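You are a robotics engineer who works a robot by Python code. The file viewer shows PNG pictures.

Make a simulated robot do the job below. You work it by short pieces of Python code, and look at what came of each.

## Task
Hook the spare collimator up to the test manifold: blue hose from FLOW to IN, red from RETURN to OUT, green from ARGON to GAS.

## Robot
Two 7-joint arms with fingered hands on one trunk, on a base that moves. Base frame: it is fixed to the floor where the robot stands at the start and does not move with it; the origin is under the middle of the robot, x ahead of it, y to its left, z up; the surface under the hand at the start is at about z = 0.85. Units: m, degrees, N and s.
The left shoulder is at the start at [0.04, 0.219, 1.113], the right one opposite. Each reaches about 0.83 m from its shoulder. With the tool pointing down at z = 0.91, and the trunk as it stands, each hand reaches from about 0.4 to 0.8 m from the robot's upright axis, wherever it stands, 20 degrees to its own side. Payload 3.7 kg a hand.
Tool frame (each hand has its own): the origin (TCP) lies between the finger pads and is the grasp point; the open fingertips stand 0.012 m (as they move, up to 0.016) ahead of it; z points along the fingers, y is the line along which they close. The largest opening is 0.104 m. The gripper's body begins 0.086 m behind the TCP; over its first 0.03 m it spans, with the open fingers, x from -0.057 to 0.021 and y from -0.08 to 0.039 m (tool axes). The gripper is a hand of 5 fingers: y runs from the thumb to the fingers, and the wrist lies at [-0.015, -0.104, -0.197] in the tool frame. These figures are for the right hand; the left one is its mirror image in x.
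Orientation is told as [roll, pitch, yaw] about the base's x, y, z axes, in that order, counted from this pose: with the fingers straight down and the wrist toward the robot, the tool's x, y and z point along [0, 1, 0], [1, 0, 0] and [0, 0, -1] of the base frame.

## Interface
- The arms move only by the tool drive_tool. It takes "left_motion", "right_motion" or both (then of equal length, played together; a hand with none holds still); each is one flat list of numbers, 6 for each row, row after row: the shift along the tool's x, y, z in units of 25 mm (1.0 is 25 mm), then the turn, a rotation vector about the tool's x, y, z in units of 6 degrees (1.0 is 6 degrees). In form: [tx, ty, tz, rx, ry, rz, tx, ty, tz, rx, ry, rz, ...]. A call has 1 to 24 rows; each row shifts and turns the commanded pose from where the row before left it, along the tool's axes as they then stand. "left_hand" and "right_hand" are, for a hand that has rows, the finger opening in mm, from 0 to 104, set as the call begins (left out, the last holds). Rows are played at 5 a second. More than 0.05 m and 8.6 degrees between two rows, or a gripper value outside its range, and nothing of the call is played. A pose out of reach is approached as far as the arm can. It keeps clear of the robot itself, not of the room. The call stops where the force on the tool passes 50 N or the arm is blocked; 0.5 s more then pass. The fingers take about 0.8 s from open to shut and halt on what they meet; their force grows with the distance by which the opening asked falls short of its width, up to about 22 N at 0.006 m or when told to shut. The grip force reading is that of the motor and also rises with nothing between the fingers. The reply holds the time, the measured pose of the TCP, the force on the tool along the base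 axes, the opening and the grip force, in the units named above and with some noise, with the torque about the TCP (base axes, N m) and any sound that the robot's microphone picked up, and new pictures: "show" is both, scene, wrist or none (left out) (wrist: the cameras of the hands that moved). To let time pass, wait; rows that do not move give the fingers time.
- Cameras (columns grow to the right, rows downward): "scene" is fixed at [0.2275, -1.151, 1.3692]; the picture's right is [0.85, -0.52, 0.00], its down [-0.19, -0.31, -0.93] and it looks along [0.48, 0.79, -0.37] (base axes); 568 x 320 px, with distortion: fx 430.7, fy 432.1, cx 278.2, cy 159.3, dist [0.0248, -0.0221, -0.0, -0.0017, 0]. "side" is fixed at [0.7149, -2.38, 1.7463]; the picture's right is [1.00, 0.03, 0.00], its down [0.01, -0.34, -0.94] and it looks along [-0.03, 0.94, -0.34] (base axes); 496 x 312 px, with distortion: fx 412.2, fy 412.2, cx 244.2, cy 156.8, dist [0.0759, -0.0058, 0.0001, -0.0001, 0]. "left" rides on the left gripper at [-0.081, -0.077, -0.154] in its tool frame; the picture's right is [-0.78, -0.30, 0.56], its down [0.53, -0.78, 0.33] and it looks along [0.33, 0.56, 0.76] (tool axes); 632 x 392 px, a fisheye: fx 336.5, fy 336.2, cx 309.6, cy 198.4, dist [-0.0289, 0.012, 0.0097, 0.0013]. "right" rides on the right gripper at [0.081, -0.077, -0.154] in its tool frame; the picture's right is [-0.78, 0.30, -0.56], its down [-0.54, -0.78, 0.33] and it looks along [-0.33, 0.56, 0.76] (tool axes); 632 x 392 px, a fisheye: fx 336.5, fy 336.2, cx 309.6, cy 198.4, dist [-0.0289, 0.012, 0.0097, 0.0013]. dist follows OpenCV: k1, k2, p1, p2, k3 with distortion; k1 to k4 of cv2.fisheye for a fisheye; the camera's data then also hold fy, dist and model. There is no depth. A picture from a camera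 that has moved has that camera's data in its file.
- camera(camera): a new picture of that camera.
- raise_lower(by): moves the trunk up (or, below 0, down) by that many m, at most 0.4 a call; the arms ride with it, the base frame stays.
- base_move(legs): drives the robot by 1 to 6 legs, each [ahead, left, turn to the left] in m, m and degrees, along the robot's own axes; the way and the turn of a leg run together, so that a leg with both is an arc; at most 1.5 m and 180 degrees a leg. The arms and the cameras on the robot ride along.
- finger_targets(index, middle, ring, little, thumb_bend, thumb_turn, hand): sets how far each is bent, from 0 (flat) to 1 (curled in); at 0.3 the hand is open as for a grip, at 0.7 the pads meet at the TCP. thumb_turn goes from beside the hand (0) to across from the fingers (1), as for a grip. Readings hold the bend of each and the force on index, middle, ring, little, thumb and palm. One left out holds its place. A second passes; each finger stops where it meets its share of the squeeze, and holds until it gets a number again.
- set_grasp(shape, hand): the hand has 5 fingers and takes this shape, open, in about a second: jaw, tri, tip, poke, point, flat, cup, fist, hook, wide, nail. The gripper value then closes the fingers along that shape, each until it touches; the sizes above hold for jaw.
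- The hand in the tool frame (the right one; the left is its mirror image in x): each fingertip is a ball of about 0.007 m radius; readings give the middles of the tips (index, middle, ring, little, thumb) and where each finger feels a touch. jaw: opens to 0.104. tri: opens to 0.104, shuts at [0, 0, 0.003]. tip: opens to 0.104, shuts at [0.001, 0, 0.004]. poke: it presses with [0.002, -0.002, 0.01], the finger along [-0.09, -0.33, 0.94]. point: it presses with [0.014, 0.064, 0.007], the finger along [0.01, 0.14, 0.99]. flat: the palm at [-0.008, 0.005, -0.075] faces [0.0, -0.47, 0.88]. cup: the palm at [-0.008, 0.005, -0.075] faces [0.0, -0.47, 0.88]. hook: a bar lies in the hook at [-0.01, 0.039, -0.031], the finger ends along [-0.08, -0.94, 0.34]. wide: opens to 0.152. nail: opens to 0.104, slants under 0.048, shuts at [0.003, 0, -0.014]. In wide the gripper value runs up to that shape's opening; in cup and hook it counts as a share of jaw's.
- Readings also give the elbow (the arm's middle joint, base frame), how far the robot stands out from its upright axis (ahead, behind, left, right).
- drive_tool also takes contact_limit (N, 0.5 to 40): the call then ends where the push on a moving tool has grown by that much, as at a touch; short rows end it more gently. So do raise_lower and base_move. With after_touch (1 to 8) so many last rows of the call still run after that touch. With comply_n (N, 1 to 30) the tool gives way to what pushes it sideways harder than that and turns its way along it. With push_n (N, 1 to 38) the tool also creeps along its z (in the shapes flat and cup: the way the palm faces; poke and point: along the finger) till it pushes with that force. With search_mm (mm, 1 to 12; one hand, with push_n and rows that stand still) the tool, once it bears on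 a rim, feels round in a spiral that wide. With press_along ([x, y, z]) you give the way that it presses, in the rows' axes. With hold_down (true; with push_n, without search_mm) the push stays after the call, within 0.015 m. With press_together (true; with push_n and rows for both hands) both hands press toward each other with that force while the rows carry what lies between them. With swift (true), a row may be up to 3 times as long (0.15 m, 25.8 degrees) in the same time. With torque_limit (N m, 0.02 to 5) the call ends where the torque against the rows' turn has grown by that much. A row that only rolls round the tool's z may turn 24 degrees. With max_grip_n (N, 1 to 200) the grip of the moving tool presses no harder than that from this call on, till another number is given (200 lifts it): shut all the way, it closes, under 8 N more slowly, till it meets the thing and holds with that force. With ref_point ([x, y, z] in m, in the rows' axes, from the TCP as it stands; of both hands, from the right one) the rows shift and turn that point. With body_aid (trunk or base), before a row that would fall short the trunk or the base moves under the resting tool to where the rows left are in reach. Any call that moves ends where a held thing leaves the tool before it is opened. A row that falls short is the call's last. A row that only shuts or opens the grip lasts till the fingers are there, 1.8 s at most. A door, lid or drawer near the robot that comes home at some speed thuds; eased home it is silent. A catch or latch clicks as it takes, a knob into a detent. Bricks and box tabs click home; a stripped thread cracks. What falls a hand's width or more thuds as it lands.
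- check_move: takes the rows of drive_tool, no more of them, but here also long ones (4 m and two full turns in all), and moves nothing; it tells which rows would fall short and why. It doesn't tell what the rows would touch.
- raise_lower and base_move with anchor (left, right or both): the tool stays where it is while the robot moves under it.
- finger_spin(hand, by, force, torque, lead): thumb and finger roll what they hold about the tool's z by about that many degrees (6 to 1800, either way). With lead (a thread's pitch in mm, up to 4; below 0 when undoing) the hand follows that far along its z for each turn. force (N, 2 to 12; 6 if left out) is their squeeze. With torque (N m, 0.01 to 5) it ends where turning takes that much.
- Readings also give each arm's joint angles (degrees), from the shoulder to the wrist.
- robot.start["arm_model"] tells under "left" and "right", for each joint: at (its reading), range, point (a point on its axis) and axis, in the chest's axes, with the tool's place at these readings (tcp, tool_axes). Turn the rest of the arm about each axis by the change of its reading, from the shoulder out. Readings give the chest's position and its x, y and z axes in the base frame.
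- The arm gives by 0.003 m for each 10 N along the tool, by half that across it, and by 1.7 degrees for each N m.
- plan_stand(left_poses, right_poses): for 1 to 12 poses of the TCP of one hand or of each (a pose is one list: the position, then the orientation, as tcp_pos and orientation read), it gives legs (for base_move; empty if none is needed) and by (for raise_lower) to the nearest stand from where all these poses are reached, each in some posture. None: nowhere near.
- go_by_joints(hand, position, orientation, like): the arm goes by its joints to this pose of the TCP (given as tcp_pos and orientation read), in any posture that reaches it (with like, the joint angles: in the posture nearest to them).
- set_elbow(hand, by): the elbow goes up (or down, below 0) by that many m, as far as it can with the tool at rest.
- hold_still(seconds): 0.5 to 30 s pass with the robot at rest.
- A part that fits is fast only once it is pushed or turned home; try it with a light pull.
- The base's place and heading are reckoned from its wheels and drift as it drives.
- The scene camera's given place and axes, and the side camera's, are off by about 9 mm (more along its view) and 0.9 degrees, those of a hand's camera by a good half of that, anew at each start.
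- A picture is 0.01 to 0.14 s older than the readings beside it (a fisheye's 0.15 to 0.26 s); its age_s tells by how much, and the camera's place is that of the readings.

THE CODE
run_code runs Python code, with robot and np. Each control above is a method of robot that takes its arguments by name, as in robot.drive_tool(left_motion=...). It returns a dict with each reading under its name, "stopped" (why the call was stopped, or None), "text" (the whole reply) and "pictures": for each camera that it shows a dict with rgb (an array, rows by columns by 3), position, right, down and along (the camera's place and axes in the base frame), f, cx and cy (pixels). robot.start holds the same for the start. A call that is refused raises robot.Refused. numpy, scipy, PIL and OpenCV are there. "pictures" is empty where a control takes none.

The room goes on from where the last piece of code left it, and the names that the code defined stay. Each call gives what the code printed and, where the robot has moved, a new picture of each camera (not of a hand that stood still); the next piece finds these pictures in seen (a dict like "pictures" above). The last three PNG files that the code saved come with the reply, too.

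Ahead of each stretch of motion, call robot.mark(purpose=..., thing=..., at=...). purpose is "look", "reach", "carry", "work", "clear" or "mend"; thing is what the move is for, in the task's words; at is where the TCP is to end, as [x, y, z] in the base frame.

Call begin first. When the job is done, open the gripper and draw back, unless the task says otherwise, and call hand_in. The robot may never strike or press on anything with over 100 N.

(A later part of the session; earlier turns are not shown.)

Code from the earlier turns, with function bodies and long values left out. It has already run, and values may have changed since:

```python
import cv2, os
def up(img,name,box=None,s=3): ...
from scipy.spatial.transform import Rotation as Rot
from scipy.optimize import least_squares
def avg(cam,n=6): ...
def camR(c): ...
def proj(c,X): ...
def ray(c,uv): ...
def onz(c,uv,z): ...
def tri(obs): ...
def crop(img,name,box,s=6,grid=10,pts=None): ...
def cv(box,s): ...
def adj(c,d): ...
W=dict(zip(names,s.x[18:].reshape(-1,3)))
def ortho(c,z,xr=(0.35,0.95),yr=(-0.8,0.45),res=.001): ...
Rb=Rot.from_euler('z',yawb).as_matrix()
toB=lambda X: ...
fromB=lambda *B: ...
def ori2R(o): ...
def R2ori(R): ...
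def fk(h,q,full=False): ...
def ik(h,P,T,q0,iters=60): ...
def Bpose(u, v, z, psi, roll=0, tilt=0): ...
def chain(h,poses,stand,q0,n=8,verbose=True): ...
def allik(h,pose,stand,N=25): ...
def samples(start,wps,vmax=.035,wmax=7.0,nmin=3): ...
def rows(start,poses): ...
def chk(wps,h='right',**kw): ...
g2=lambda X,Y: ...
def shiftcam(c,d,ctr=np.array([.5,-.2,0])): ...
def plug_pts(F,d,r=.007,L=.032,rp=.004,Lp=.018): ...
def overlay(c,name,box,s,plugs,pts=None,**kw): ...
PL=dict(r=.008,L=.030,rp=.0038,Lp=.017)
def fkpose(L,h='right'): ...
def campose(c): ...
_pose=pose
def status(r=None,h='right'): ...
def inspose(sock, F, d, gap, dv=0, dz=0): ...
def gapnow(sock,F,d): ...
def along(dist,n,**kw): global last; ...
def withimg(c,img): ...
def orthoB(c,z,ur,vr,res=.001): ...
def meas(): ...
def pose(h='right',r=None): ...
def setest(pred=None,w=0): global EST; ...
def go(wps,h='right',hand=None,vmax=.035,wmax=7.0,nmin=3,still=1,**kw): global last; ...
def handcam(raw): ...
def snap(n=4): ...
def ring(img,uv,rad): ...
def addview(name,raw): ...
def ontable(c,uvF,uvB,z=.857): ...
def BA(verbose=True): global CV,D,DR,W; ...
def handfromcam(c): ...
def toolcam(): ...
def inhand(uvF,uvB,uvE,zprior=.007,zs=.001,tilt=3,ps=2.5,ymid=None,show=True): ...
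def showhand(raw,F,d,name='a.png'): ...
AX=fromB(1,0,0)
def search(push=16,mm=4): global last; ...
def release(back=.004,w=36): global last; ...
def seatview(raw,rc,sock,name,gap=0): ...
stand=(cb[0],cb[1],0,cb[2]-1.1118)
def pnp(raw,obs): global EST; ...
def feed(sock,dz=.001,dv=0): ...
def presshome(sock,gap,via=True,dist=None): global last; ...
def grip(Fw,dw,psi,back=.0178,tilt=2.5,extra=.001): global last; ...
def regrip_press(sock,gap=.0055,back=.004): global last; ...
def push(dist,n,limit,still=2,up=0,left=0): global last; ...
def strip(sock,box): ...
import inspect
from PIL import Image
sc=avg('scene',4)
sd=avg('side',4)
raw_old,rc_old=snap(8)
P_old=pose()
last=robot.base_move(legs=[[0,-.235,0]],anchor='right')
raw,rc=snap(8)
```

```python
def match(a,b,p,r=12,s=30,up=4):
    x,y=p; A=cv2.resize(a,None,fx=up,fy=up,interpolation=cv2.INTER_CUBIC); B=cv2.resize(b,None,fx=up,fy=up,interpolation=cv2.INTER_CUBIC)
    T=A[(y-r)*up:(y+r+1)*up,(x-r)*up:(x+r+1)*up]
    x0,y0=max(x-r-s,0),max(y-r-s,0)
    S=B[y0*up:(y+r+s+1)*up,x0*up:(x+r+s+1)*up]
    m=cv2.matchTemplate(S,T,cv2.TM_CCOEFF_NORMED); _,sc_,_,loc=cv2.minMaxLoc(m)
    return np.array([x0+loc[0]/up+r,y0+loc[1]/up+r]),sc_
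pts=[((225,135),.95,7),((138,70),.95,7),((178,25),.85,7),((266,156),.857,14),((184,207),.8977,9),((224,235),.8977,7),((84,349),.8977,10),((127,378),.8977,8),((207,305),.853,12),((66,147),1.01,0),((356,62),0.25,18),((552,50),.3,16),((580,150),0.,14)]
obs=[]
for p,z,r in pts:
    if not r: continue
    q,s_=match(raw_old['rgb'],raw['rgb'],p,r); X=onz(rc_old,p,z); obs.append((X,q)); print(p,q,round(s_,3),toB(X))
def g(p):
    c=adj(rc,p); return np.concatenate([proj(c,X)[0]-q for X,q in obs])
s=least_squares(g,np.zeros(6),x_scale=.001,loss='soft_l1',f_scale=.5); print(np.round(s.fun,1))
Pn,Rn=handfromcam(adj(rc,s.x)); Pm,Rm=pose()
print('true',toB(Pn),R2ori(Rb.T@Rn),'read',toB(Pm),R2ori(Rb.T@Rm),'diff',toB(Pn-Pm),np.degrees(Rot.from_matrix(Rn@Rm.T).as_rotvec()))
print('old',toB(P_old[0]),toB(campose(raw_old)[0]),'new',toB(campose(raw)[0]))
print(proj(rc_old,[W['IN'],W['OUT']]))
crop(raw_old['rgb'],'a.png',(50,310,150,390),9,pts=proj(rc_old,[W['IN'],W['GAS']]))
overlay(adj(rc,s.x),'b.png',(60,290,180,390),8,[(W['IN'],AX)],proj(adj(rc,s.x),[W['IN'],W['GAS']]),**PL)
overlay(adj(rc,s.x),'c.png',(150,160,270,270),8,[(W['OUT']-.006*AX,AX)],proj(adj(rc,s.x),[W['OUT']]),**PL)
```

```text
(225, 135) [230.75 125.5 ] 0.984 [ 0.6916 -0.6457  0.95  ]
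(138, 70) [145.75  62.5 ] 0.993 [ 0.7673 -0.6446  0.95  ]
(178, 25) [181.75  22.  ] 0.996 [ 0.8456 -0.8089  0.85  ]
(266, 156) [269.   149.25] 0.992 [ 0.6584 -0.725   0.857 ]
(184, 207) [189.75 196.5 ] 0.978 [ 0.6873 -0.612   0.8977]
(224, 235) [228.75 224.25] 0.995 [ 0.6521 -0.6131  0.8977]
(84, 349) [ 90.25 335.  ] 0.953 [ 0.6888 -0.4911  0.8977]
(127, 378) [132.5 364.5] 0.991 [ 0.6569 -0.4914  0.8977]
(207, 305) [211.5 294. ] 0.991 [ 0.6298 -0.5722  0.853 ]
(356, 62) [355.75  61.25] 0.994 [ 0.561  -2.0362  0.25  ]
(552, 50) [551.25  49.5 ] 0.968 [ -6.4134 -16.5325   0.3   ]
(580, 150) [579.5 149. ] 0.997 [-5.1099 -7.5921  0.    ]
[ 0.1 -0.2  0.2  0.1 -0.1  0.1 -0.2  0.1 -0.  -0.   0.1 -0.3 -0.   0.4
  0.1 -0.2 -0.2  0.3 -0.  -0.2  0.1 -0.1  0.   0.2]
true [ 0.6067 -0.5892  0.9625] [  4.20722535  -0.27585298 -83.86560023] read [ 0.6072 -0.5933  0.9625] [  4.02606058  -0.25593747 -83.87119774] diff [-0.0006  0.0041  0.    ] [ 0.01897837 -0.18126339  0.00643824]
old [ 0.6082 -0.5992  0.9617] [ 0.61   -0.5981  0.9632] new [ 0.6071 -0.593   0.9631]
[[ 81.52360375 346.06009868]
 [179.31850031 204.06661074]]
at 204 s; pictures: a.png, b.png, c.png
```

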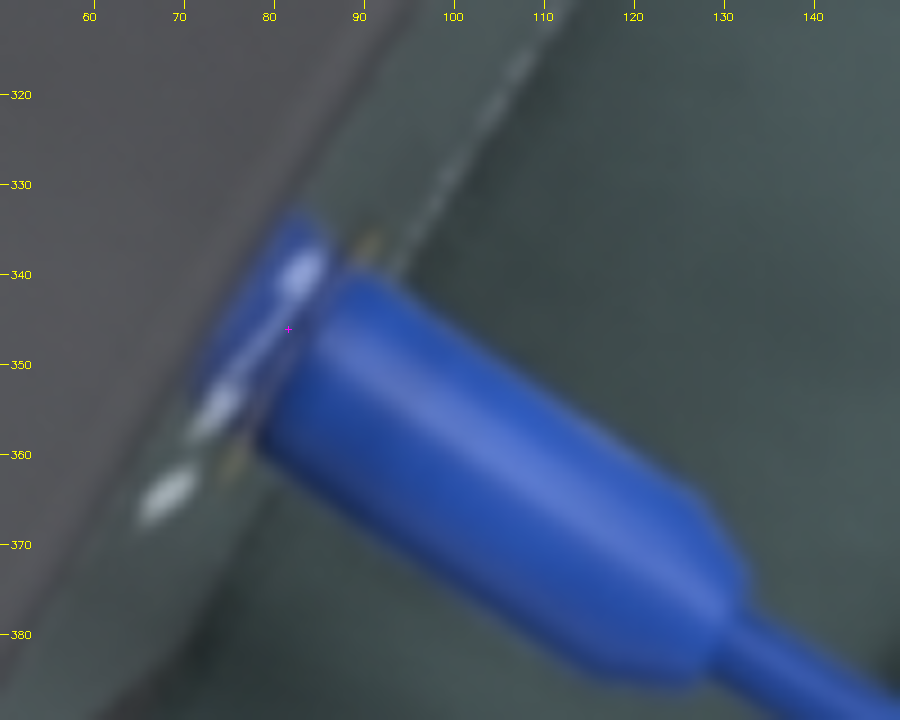

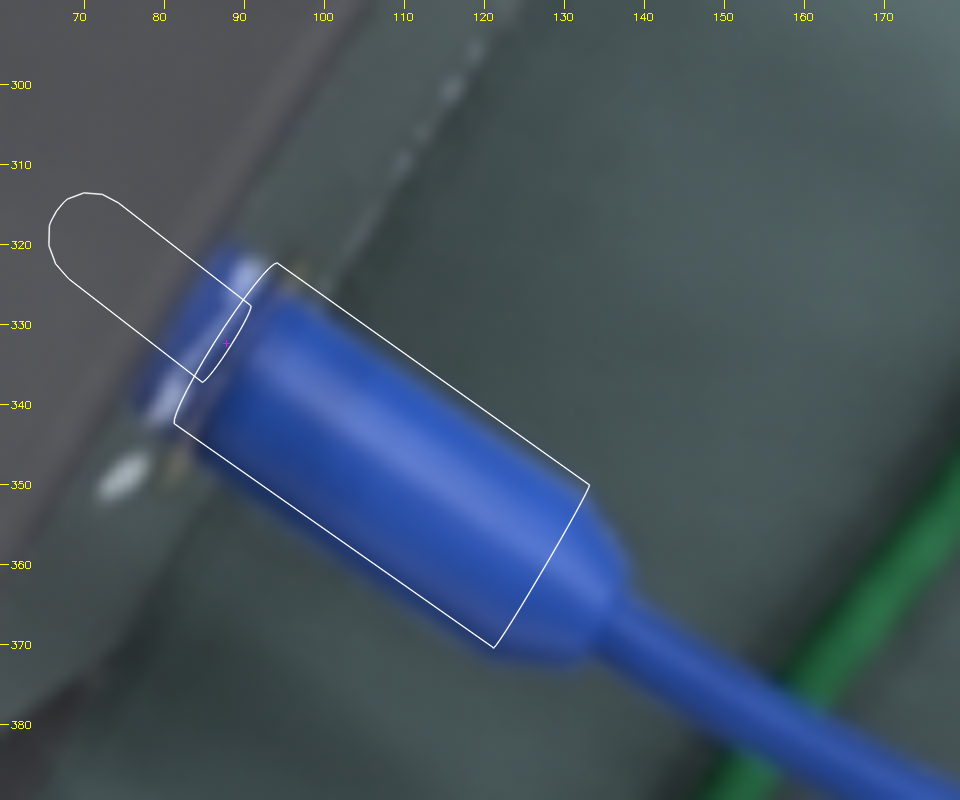

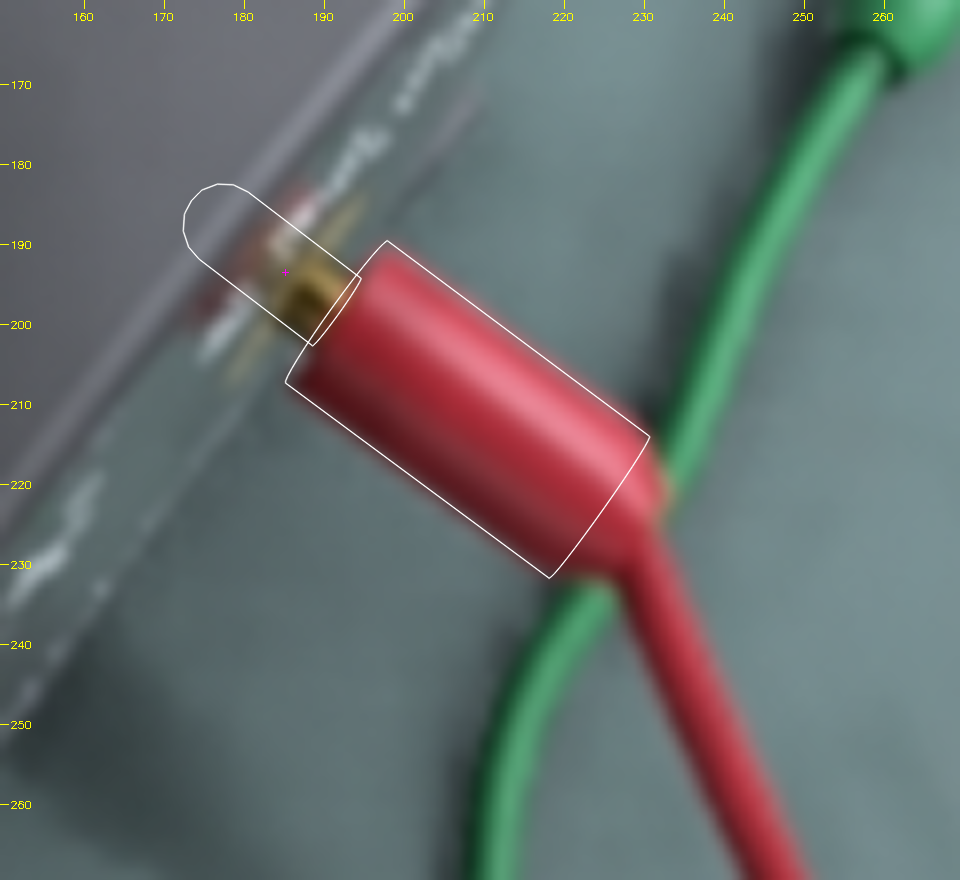

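```python
DR=fromB(.001,.0038,0)
_pose0=_pose; campose0=campose
def _pose(h='right',r=None):
    P,R=_pose0(h,r); return P+DR,R
def campose(c):
    P,R=campose0(c); return P+DR,R
stand=(toB(np.array(last['chest position'])+DR)[0],toB(np.array(last['chest position'])+DR)[1],0,stand[3]); print(stand)
setest(); status()
def load(sock,show=True):
    P,R=pose(); F=np.array(last.get('right_mean force') or last['right_wrist_force']); M=np.array(last['right_wrist_torque'])
    Ms=M+np.cross(P-(W[sock]+.005*AX),F)
    if show: print('F',np.round(toB(F),1),'Mtcp',np.round(toB(M),2),'Msock',np.round(toB(Ms),2),'tips',np.round(np.array(last['right_fingertips'])[[0,1,4]]*1000,1).tolist())
    return toB(F),toB(Ms)
v0=toB(W['OUT'])[1]; u0=.6517
robot.mark(purpose='mend',thing='red hose plug at OUT: push it home',at=[float(x) for x in fromB(u0,v0,.9015)])
go([Bpose(u0-.008,v0+.001,.93,-89,tilt=2.5),Bpose(u0,v0,.9015,-90,tilt=2.5)],vmax=.02,still=2); load('OUT')
raw,rc=snap(); ims=[raw]
overlay(rc,'a.png',(220,200,350,330),7,[(W['OUT']-.0055*AX,AX)],proj(rc,[W['OUT']-.041*AX,fromB(.6912,v0,.95)]),**PL)
```

```text
(np.float64(0.1954), np.float64(-0.2843), 0, np.float64(0.10960000000000014))
right B [ 0.6082 -0.5895  0.9625] ori [4.0, -0.3, -83.9] F [ 0.8 -0.4 -0.3] w 0.0349 gf 0.2 ff [0.1, 0.1, 0.0, 0.1, 0.0, 0.0] q [  94.   52. -108.  120. -116.  107.  -27.] stop None t 203.9
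right B [ 0.6521 -0.6118  0.901 ] ori [2.4, -0.0, -89.6] F [-0.4  0.  -0.4] w 0.0349 gf 0.1 ff [0.0, 0.0, 0.1, 0.0, 0.0, 0.0] q [  90.   47. -113.  103. -117.   98.  -29.] stop None t 206.2
F [ 0.  -0.  -0.1] Mtcp [-0.   -0.02  0.01] Msock [-0.   -0.03  0.01] tips [[9.9, 23.6, 4.7], [-9.3, 24.2, 3.9], [0.8, -25.0, 3.0]]
at 206 s; pictures: scene, right, side, a.png
```

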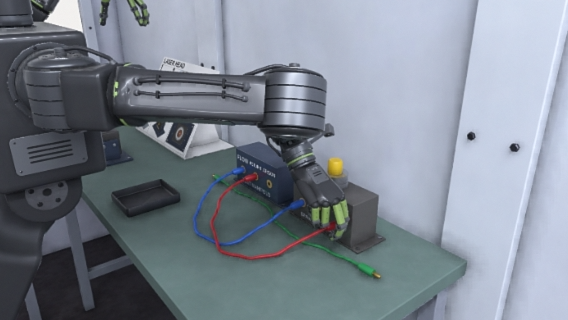

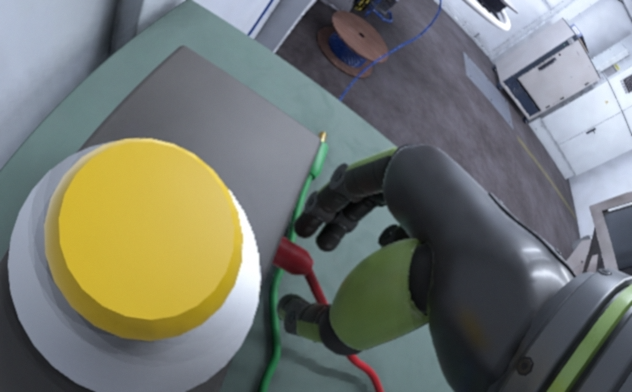

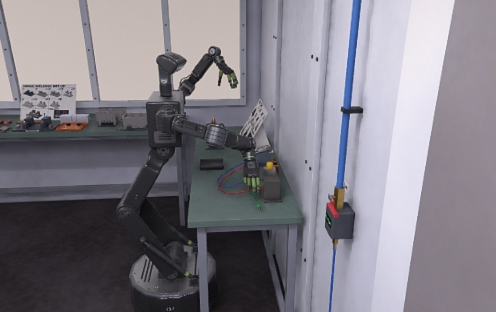

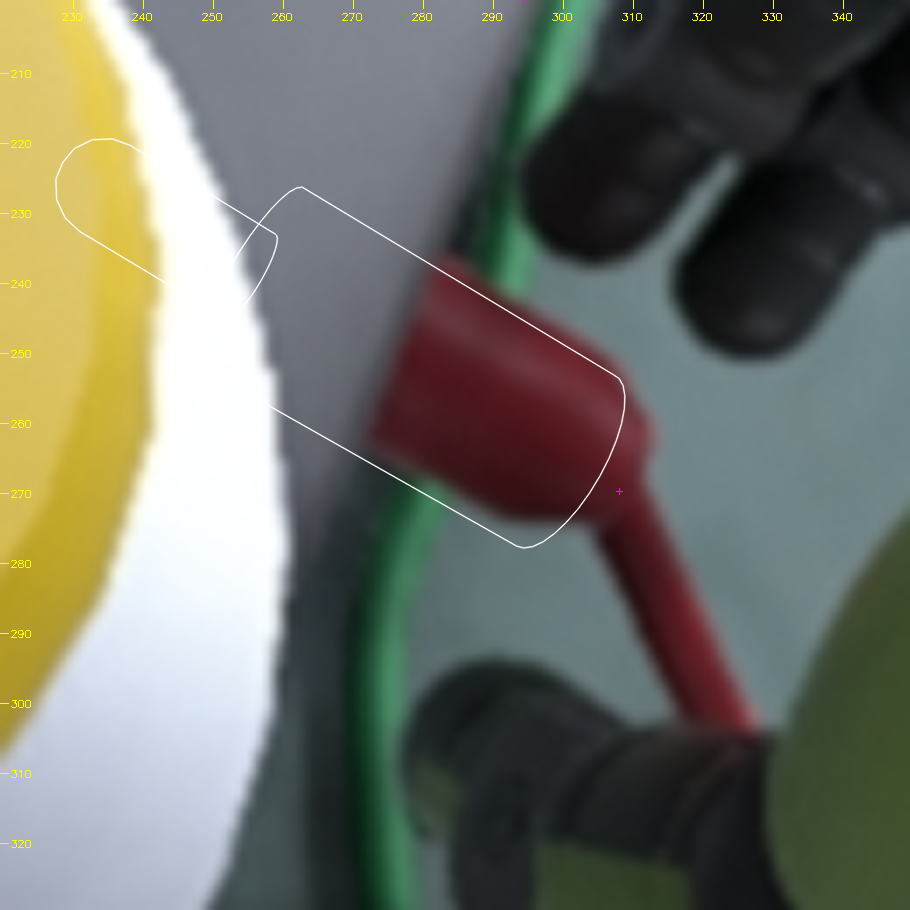

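```python
last=robot.drive_tool(right_motion=[0.]*24,right_hand=0); setest(); status(); load('OUT')
ims.append(avg('right',2))
def push2(sock,dist,n,up=0,left=0,limit=None,still=3):
    global last
    P,R=pose(); t=R.T@(AX*dist+fromB(0,left,up))/n/.025
    kw=dict(contact_limit=limit) if limit else {}
    last=robot.drive_tool(right_motion=[float(x) for x in list(t)+[0,0,0]]*n+[0.]*6*still,**kw); setest(); status(); r=load(sock)
    ims.append(avg('right',2)); return r
def strip2(box=(250,215,350,315),s=4,k=4):
    Image.fromarray(np.hstack([crop(i['rgb'],None,box,s) for i in ims[-k:]])).save('a.png')
F,M=push2('OUT',.010,4,limit=25)
strip2()
```

```text
right B [ 0.6527 -0.6127  0.9003] ori [2.4, -0.0, -89.7] F [ 0.8 -0.5 -0.2] w 0.0048 gf 22.3 ff [9.0, 0.0, 0.1, 0.0, 5.7, 0.0] q [  90.   47. -113.  103. -117.   98.  -29.] stop None t 208.5
  > right_touch: [[0.0093, 0.0064, 0.0018], -, -, -, [0.001, -0.007, 0.0014]]
F [ 0.2 -0.3 -0. ] Mtcp [-0.03  0.   -0.08] Msock [-0.03  0.   -0.07] tips [[8.6, 11.5, 3.7], [-10.9, 1.9, 3.1], [-2.1, -11.1, 1.8]]
right B [ 0.6545 -0.6125  0.9002] ori [2.1, -0.1, -90.2] F [-14.5  -1.4   0. ] w 0.0022 gf 22.4 ff [10.3, 0.2, 0.0, 0.1, 11.0, 0.0] q [  89.   46. -113.  101. -116.   98.  -30.] stop None t 210.2
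  > right_touch: [[0.0076, 0.0063, 0.0021], -, -, -, [0.0009, -0.0071, 0.0009]]
F [-14.3  -0.3   0.1] Mtcp [ 0.    0.   -0.05] Msock [ 0.   -0.03 -0.05] tips [[7.9, 9.3, 3.9], [-9.1, 1.6, 4.2], [-0.7, -12.0, 2.2]]
at 210 s; pictures: scene, right, side, a.png
```

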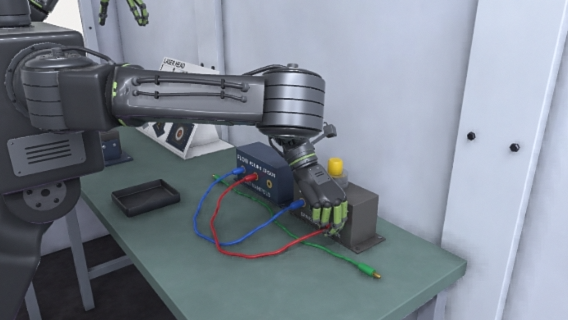

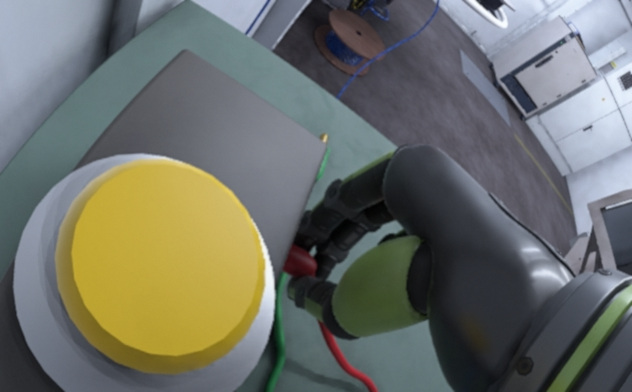

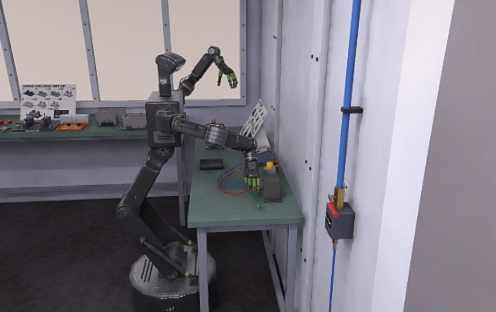

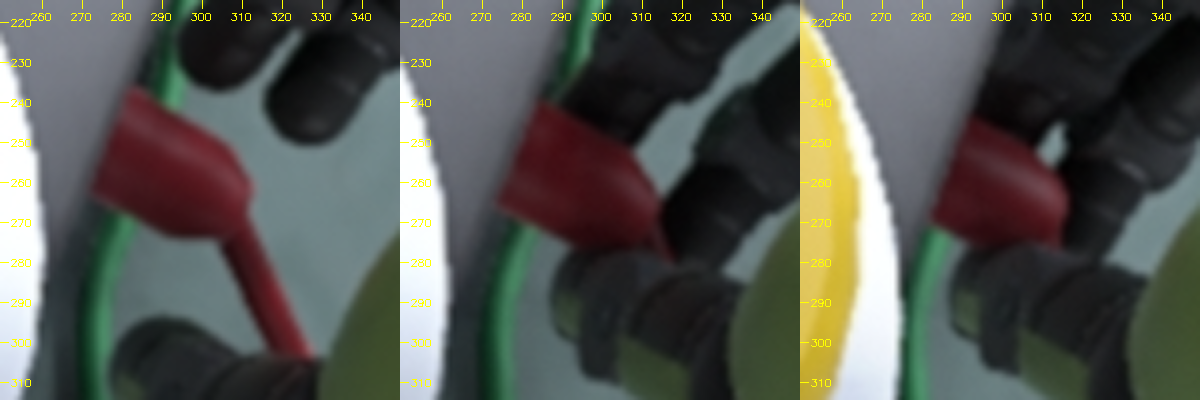

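```python
F,M=push2('OUT',.008,4,left=.0005,limit=20)
strip2()
```

```text
right B [ 0.6597 -0.6116  0.899 ] ori [1.7, -0.0, -90.2] F [-19.8   1.   -0.2] w 0.0022 gf 22.1 ff [10.4, 0.8, 0.0, 0.0, 12.4, 0.0] q [  89.   45. -113.   99. -116.   97.  -31.] stop None t 211.8
  > right_touch: [[0.0089, 0.0059, 0.0019], [-0.003, 0.0018, 0.0026], -, -, [0.0009, -0.0077, 0.0015]]
F [-19.4   0.8   0.2] Mtcp [-0.01  0.01 -0.02] Msock [-0.01 -0.01 -0.05] tips [[7.9, 9.3, 3.9], [-9.1, 1.6, 4.2], [-1.7, -11.6, 2.8]]
at 212 s; pictures: scene, right, side, a.png
```

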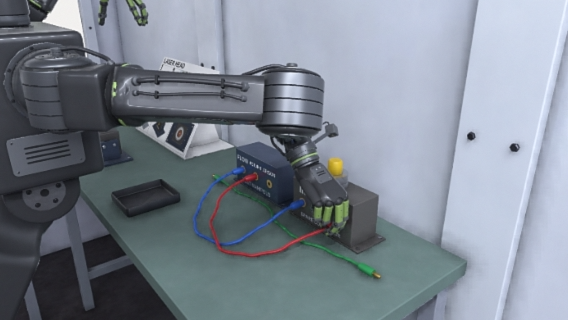

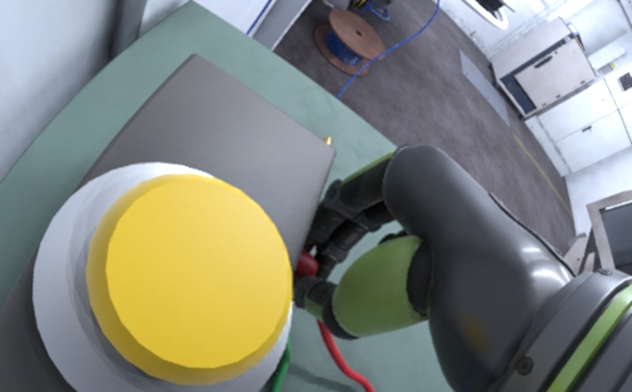

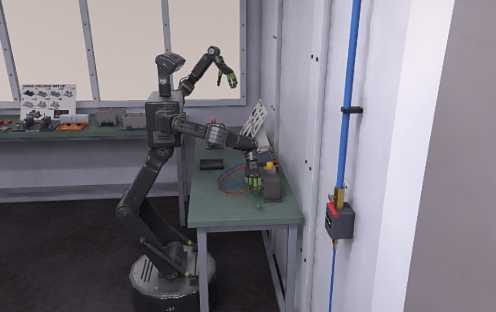

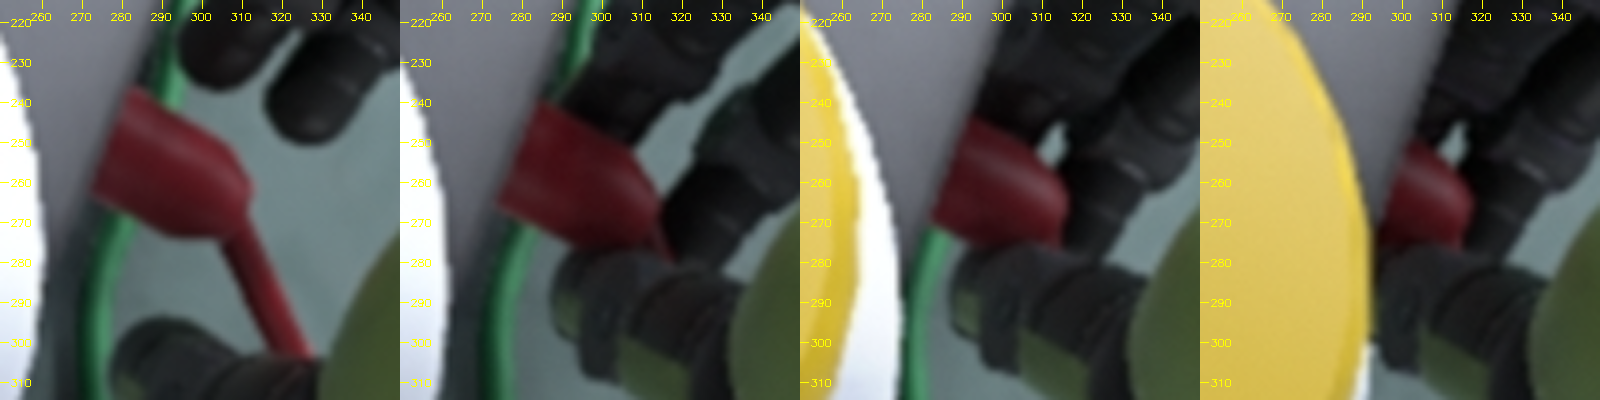

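```python
raw,rc=snap(6)
raw0=ims[0]
# box corners as the reference
for nm,im_ in [('before',raw0),('now',raw)]:
    crop(im_['rgb'],nm+'.png',(280,120,360,290),6,pts=None)
Image.fromarray(np.hstack([np.array(Image.open('before.png')),np.array(Image.open('now.png'))])).save('a.png')
overlay(rc,'b.png',(260,220,350,310),9,[(W['OUT'],AX)],proj(rc,[W['OUT']-.0355*AX,fromB(.6912,v0,.95),fromB(.6912,v0-.01,.95)]),**PL)
print(proj(rc,[fromB(.6916,-.6457,.95),fromB(.7673,-.6446,.95)]))
```

```text
[[334.0715811  149.86506293]
 [197.17587233  57.26528913]]
at 212 s; pictures: now.png, a.png, b.png
```

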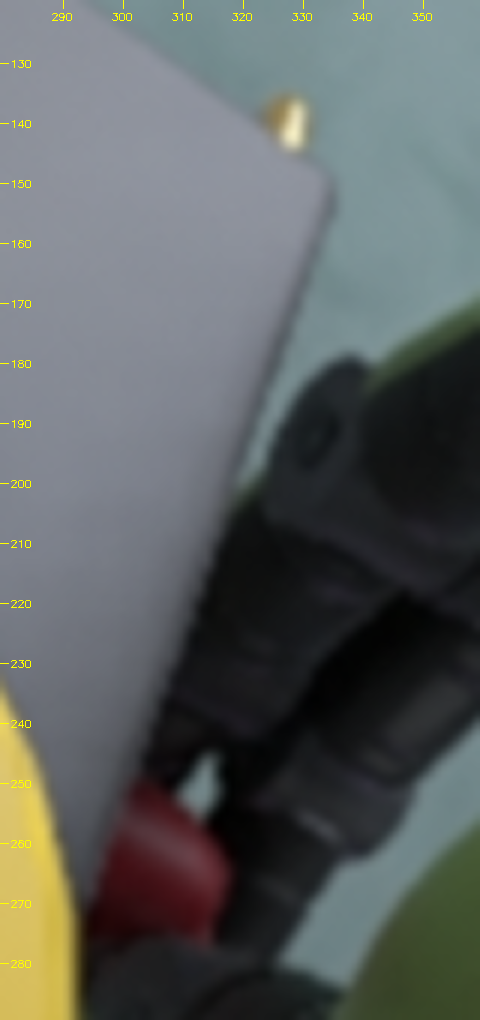

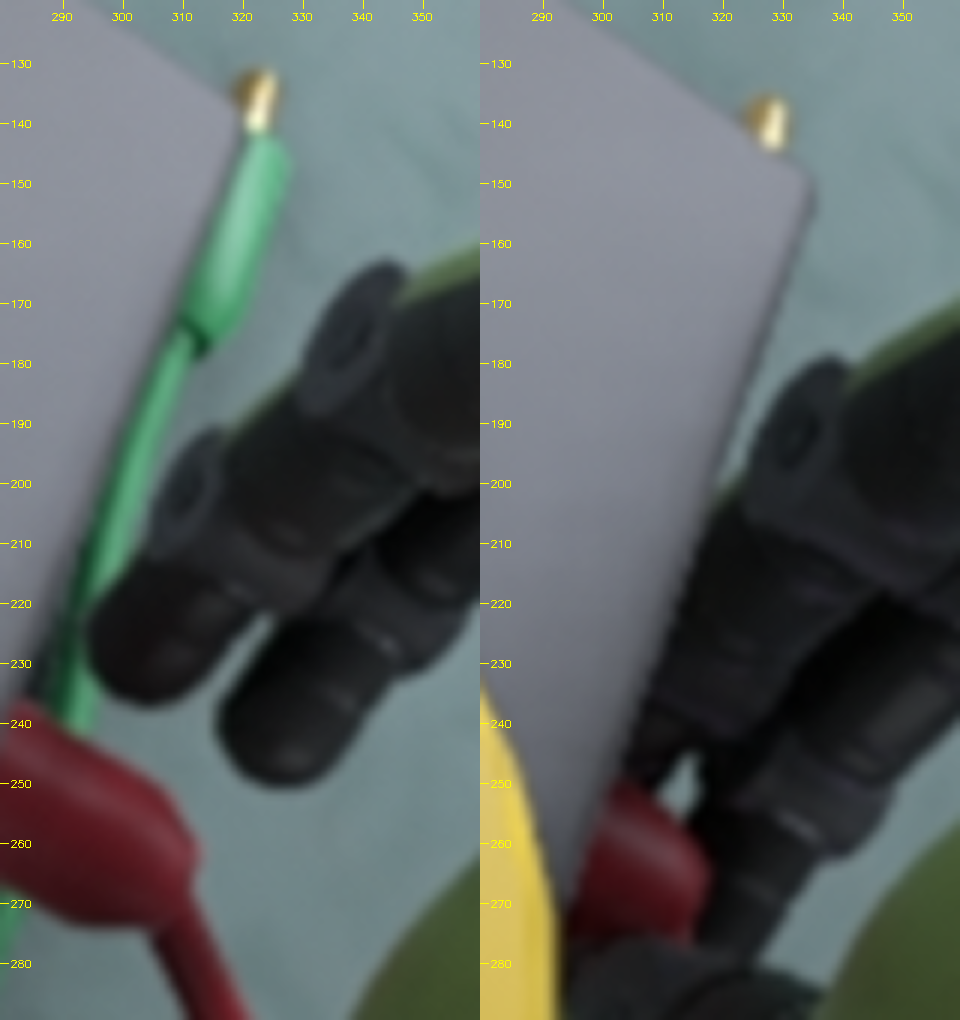

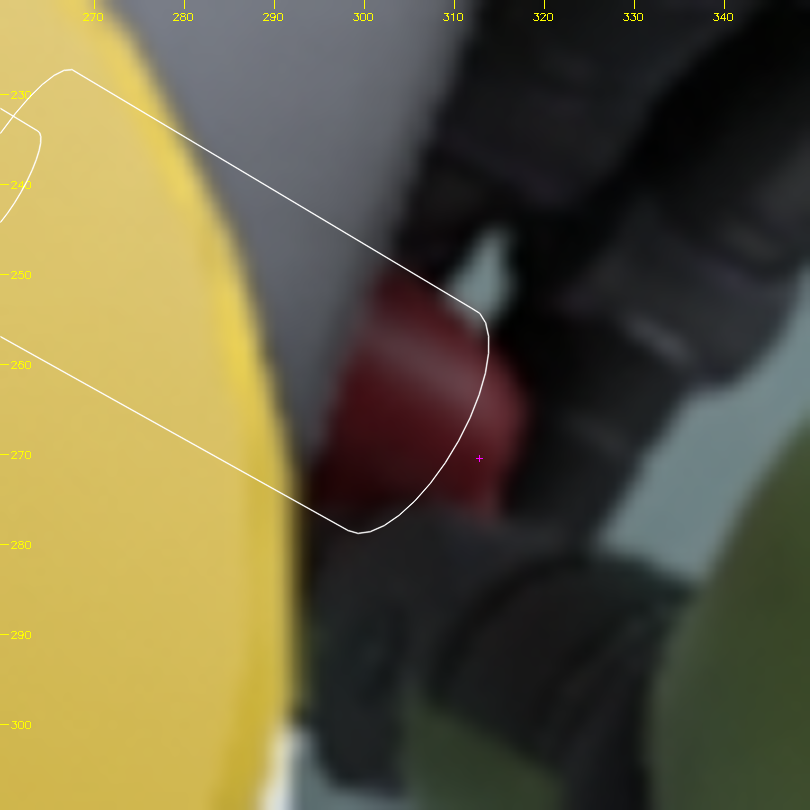

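```python
F,M=push2('OUT',.004,2,limit=10,still=2)
```

```text
right B [ 0.6604 -0.6117  0.898 ] ori [1.5, -0.1, -90.2] F [-27.4   1.1   0.8] w 0.0022 gf 22.0 ff [10.4, 3.7, 0.0, 0.1, 13.8, 0.0] q [  89.   45. -113.   98. -116.   97.  -32.] stop None t 212.8
  > right_touch: [[0.0078, 0.0061, 0.0014], [-0.003, 0.0021, 0.0032], -, -, [0.0001, -0.0076, 0.0002]]
F [-26.8   1.    0.4] Mtcp [ 0.    0.02 -0.02] Msock [ 0.    0.03 -0.06] tips [[7.9, 9.3, 3.9], [-9.1, 1.6, 4.2], [-1.7, -11.6, 2.8]]
at 213 s; pictures: scene, side
```

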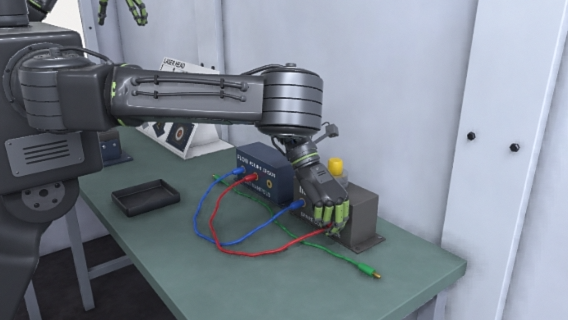

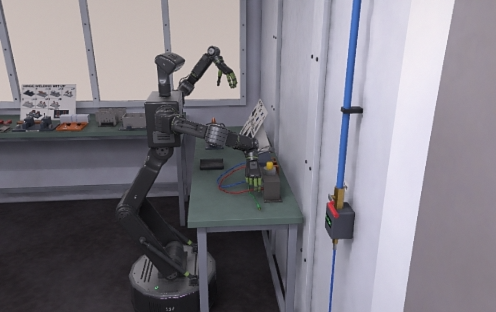

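```python
robot.mark(purpose='clear',thing='red hose plug in OUT',at=[float(x) for x in fromB(.608,-.63,.955)])
P,R=pose(); t=-R.T@AX*.0075/.025
last=robot.drive_tool(right_motion=[float(x) for x in list(t)+[0,0,0]]*2); setest(); status()
last=robot.drive_tool(right_motion=[0.]*6,right_hand=34); setest(); status()
go([Bpose(.645,-.612,.928,-90,tilt=2.5),Bpose(.608,-.63,.955,-97,tilt=2.5)],vmax=.022,still=2)
raw,rc=snap(6); seatview(raw,rc,'OUT','a.png')
p=proj(rc,fromB(.657,-.722,.857))[0].astype(int); print(p)
crop(raw['rgb'],'b.png',(p[0]-45,p[1]-45,p[0]+45,p[1]+45),9)
```

```text
right B [ 0.658  -0.6122  0.8998] ori [2.4, -0.1, -90.2] F [-1.5 -1.7 -0.9] w 0.0011 gf 21.7 ff [10.4, 0.0, 0.0, 0.0, 7.5, 0.1] q [  89.   46. -113.  101. -117.   98.  -30.] stop None t 213.7
  > right_touch: [[0.0098, 0.0062, 0.0017], -, -, -, [0.0014, -0.0075, -0.0005]]
right B [ 0.6587 -0.6123  0.9006] ori [2.7, -0.0, -90.1] F [ 0.5  0.3 -0.1] w 0.0342 gf 0.1 ff [0.1, 0.1, 0.0, 0.0, 0.0, 0.0] q [  89.   46. -113.  102. -117.   98.  -30.] stop None t 215.1
right B [ 0.6083 -0.6304  0.9554] ori [2.5, 0.0, -96.9] F [0.8 0.4 0.3] w 0.0342 gf 0.0 ff [0.0, 0.1, 0.0, 0.1, 0.0, 0.0] q [  96.   55. -112.  113. -111.  106.  -24.] stop None t 217.0
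[226 171]
at 217 s; pictures: scene, right, left, side, a.png, b.png
```

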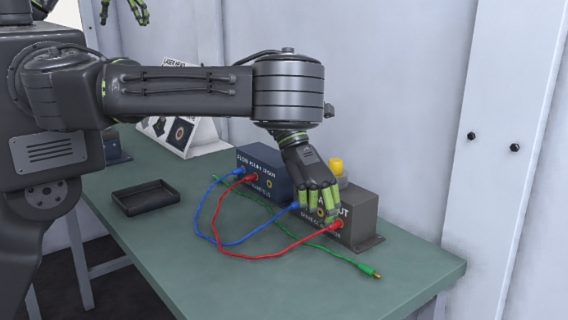

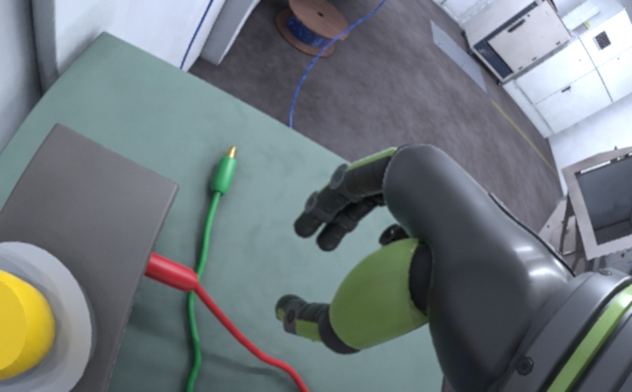

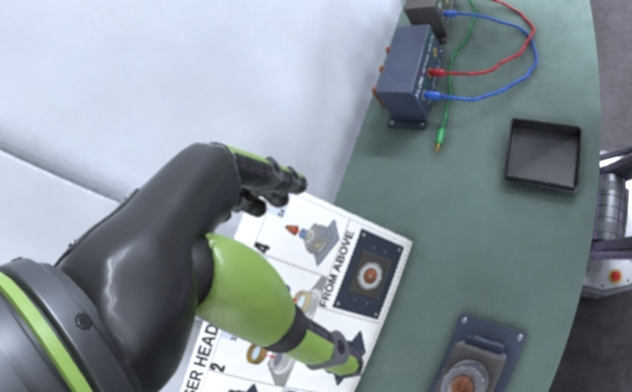

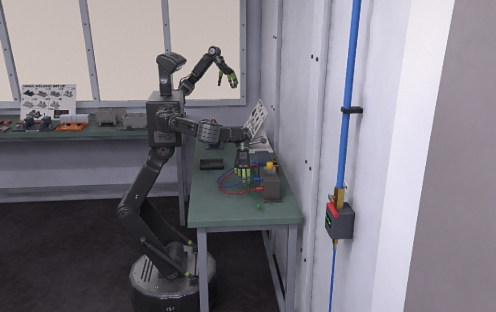

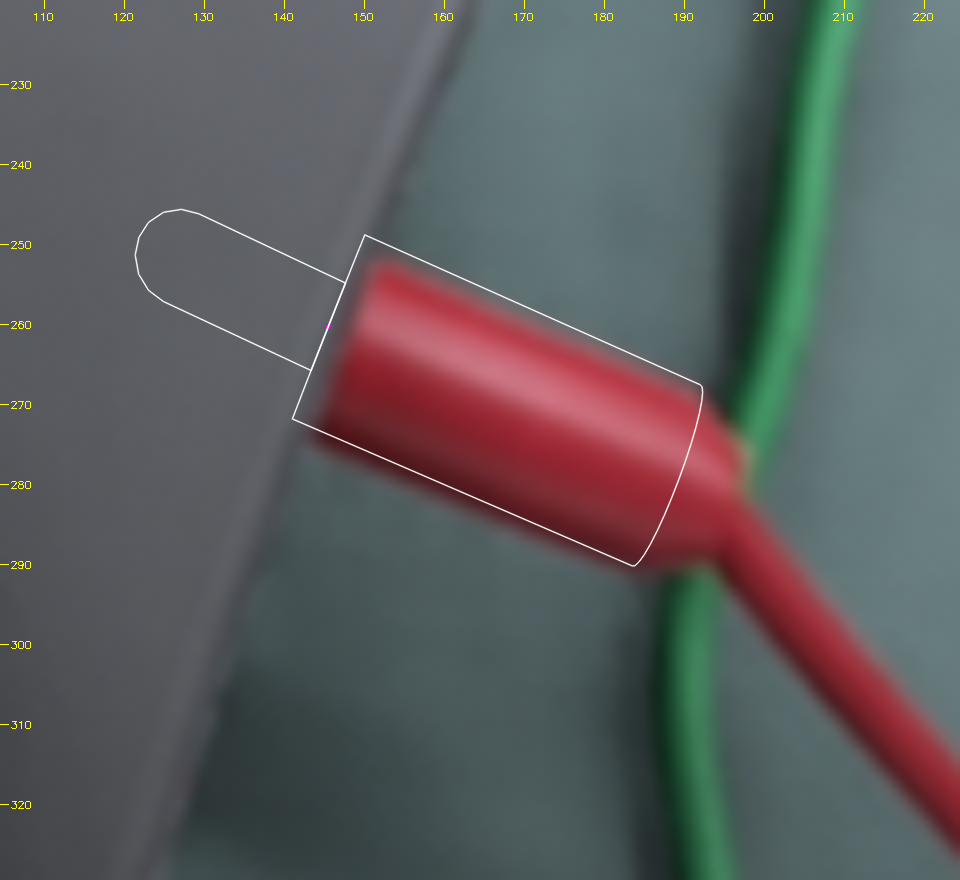

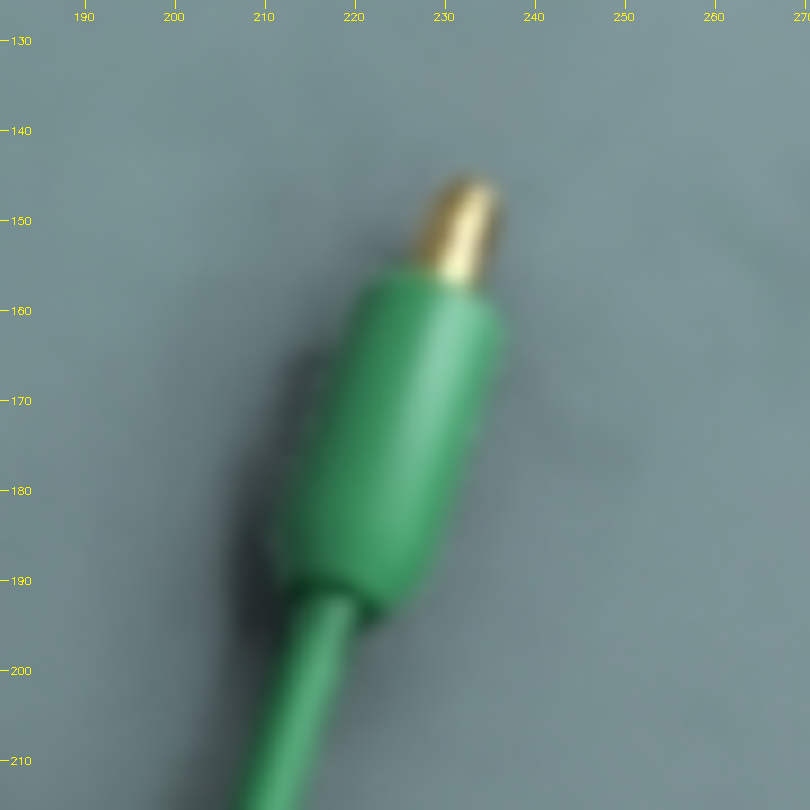

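```python
Fw,dw,psi=ontable(rc,(228.7,161.5),(217.2,193))
overlay(rc,'b.png',(181,126,271,216),9,[(Fw,dw)],**PL)
if psi>0: psi-=360
g=toB(Fw-.0178*dw); print(g,psi)
wp=[Bpose(.625,-.69,.945,-140,tilt=2.5),Bpose(g[0],g[1],.89,psi,tilt=2.5)]
chk(wp)
ps=[('a',wp[0]),('pre',wp[1]),('g',Bpose(g[0],g[1],.86,psi,tilt=2.5)),('p1',Bpose(.645,-.82,.92,-165)),('p2',Bpose(.62,-.93,1.05,-140)),('p3',Bpose(.58,-1.0,1.19,-120))]
chain('right',ps,stand,last['right_joint angles'])
sc=withimg(CV['s0'],avg('scene',6))
o=orthoB(sc,.853,(.33,.85),(-.85,-.05),.001)
print(type(o)); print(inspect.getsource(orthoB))
```

```text
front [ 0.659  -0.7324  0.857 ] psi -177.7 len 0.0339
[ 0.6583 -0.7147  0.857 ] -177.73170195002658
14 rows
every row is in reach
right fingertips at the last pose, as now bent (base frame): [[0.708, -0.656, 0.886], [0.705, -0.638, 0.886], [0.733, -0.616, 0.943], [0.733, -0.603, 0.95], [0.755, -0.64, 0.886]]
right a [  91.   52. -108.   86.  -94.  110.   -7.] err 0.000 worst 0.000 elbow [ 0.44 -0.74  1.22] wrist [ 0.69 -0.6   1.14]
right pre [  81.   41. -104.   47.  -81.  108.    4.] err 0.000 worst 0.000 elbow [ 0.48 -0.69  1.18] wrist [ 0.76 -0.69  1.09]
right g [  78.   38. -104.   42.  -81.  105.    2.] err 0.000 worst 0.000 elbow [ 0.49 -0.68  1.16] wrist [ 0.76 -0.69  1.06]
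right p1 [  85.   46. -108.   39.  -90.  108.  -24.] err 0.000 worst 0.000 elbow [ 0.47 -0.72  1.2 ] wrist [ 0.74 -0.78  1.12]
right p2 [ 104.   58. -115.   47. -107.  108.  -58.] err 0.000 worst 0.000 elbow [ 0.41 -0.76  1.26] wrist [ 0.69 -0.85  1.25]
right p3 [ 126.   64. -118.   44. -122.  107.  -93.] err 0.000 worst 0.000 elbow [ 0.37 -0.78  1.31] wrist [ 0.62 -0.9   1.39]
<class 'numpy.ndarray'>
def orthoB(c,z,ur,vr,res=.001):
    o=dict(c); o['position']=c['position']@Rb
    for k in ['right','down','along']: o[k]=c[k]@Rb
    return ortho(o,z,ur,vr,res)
at 217 s; pictures: scene, side, b.png
```

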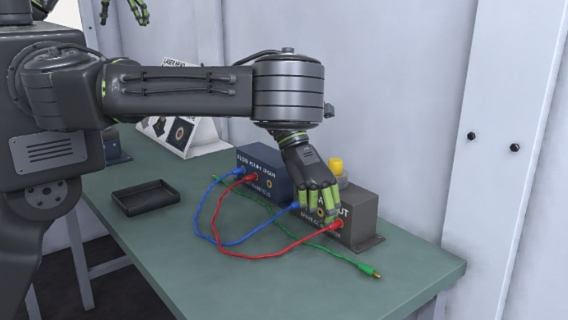

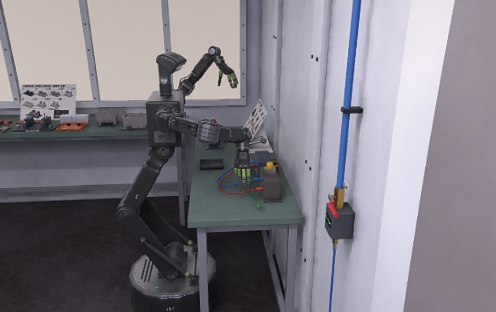

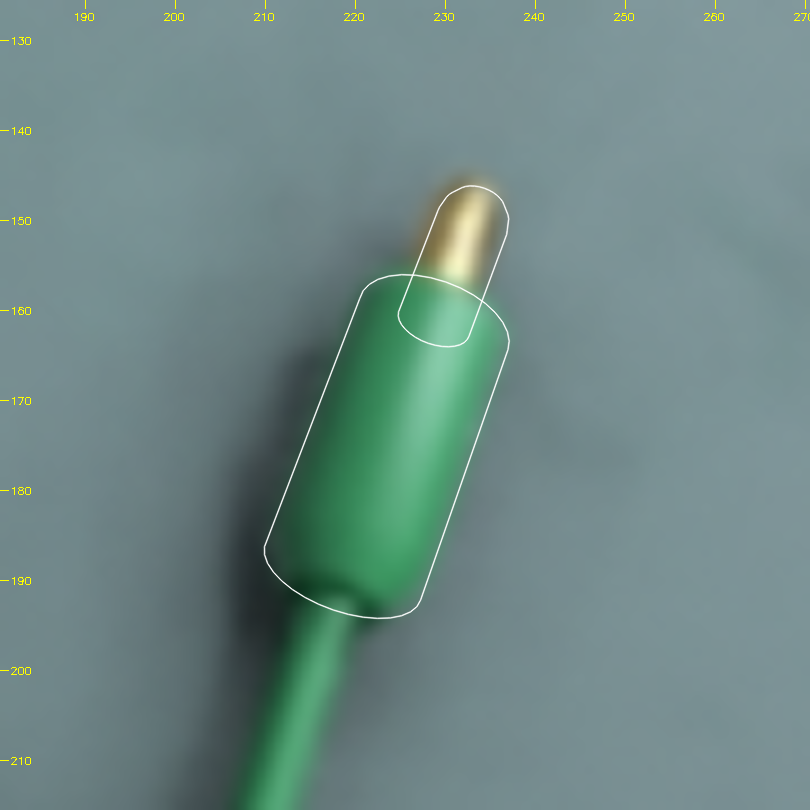

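```python
THING='green hose plug'
robot.mark(purpose='reach',thing='green hose, right plug',at=[float(x) for x in fromB(g[0],g[1],.862)])
go([Bpose(.628,-.695,.945,-142,tilt=2.5),Bpose(g[0],g[1]-.001,.89,psi,tilt=2.5)],vmax=.025,still=2)
raw,rc=snap(6)
overlay(rc,'a.png',(210,200,330,310),9,[(Fw,dw)],**PL)
```

```text
right B [ 0.6583 -0.7161  0.8901] ori [2.4, 0.0, -177.8] F [ 0.4 -0.  -0.2] w 0.0342 gf 0.1 ff [0.0, 0.0, 0.0, 0.0, 0.1, 0.0] q [  84.   41. -110.   48.  -77.  106.    4.] stop None t 220.4
at 220 s; pictures: scene, right, side, a.png
```

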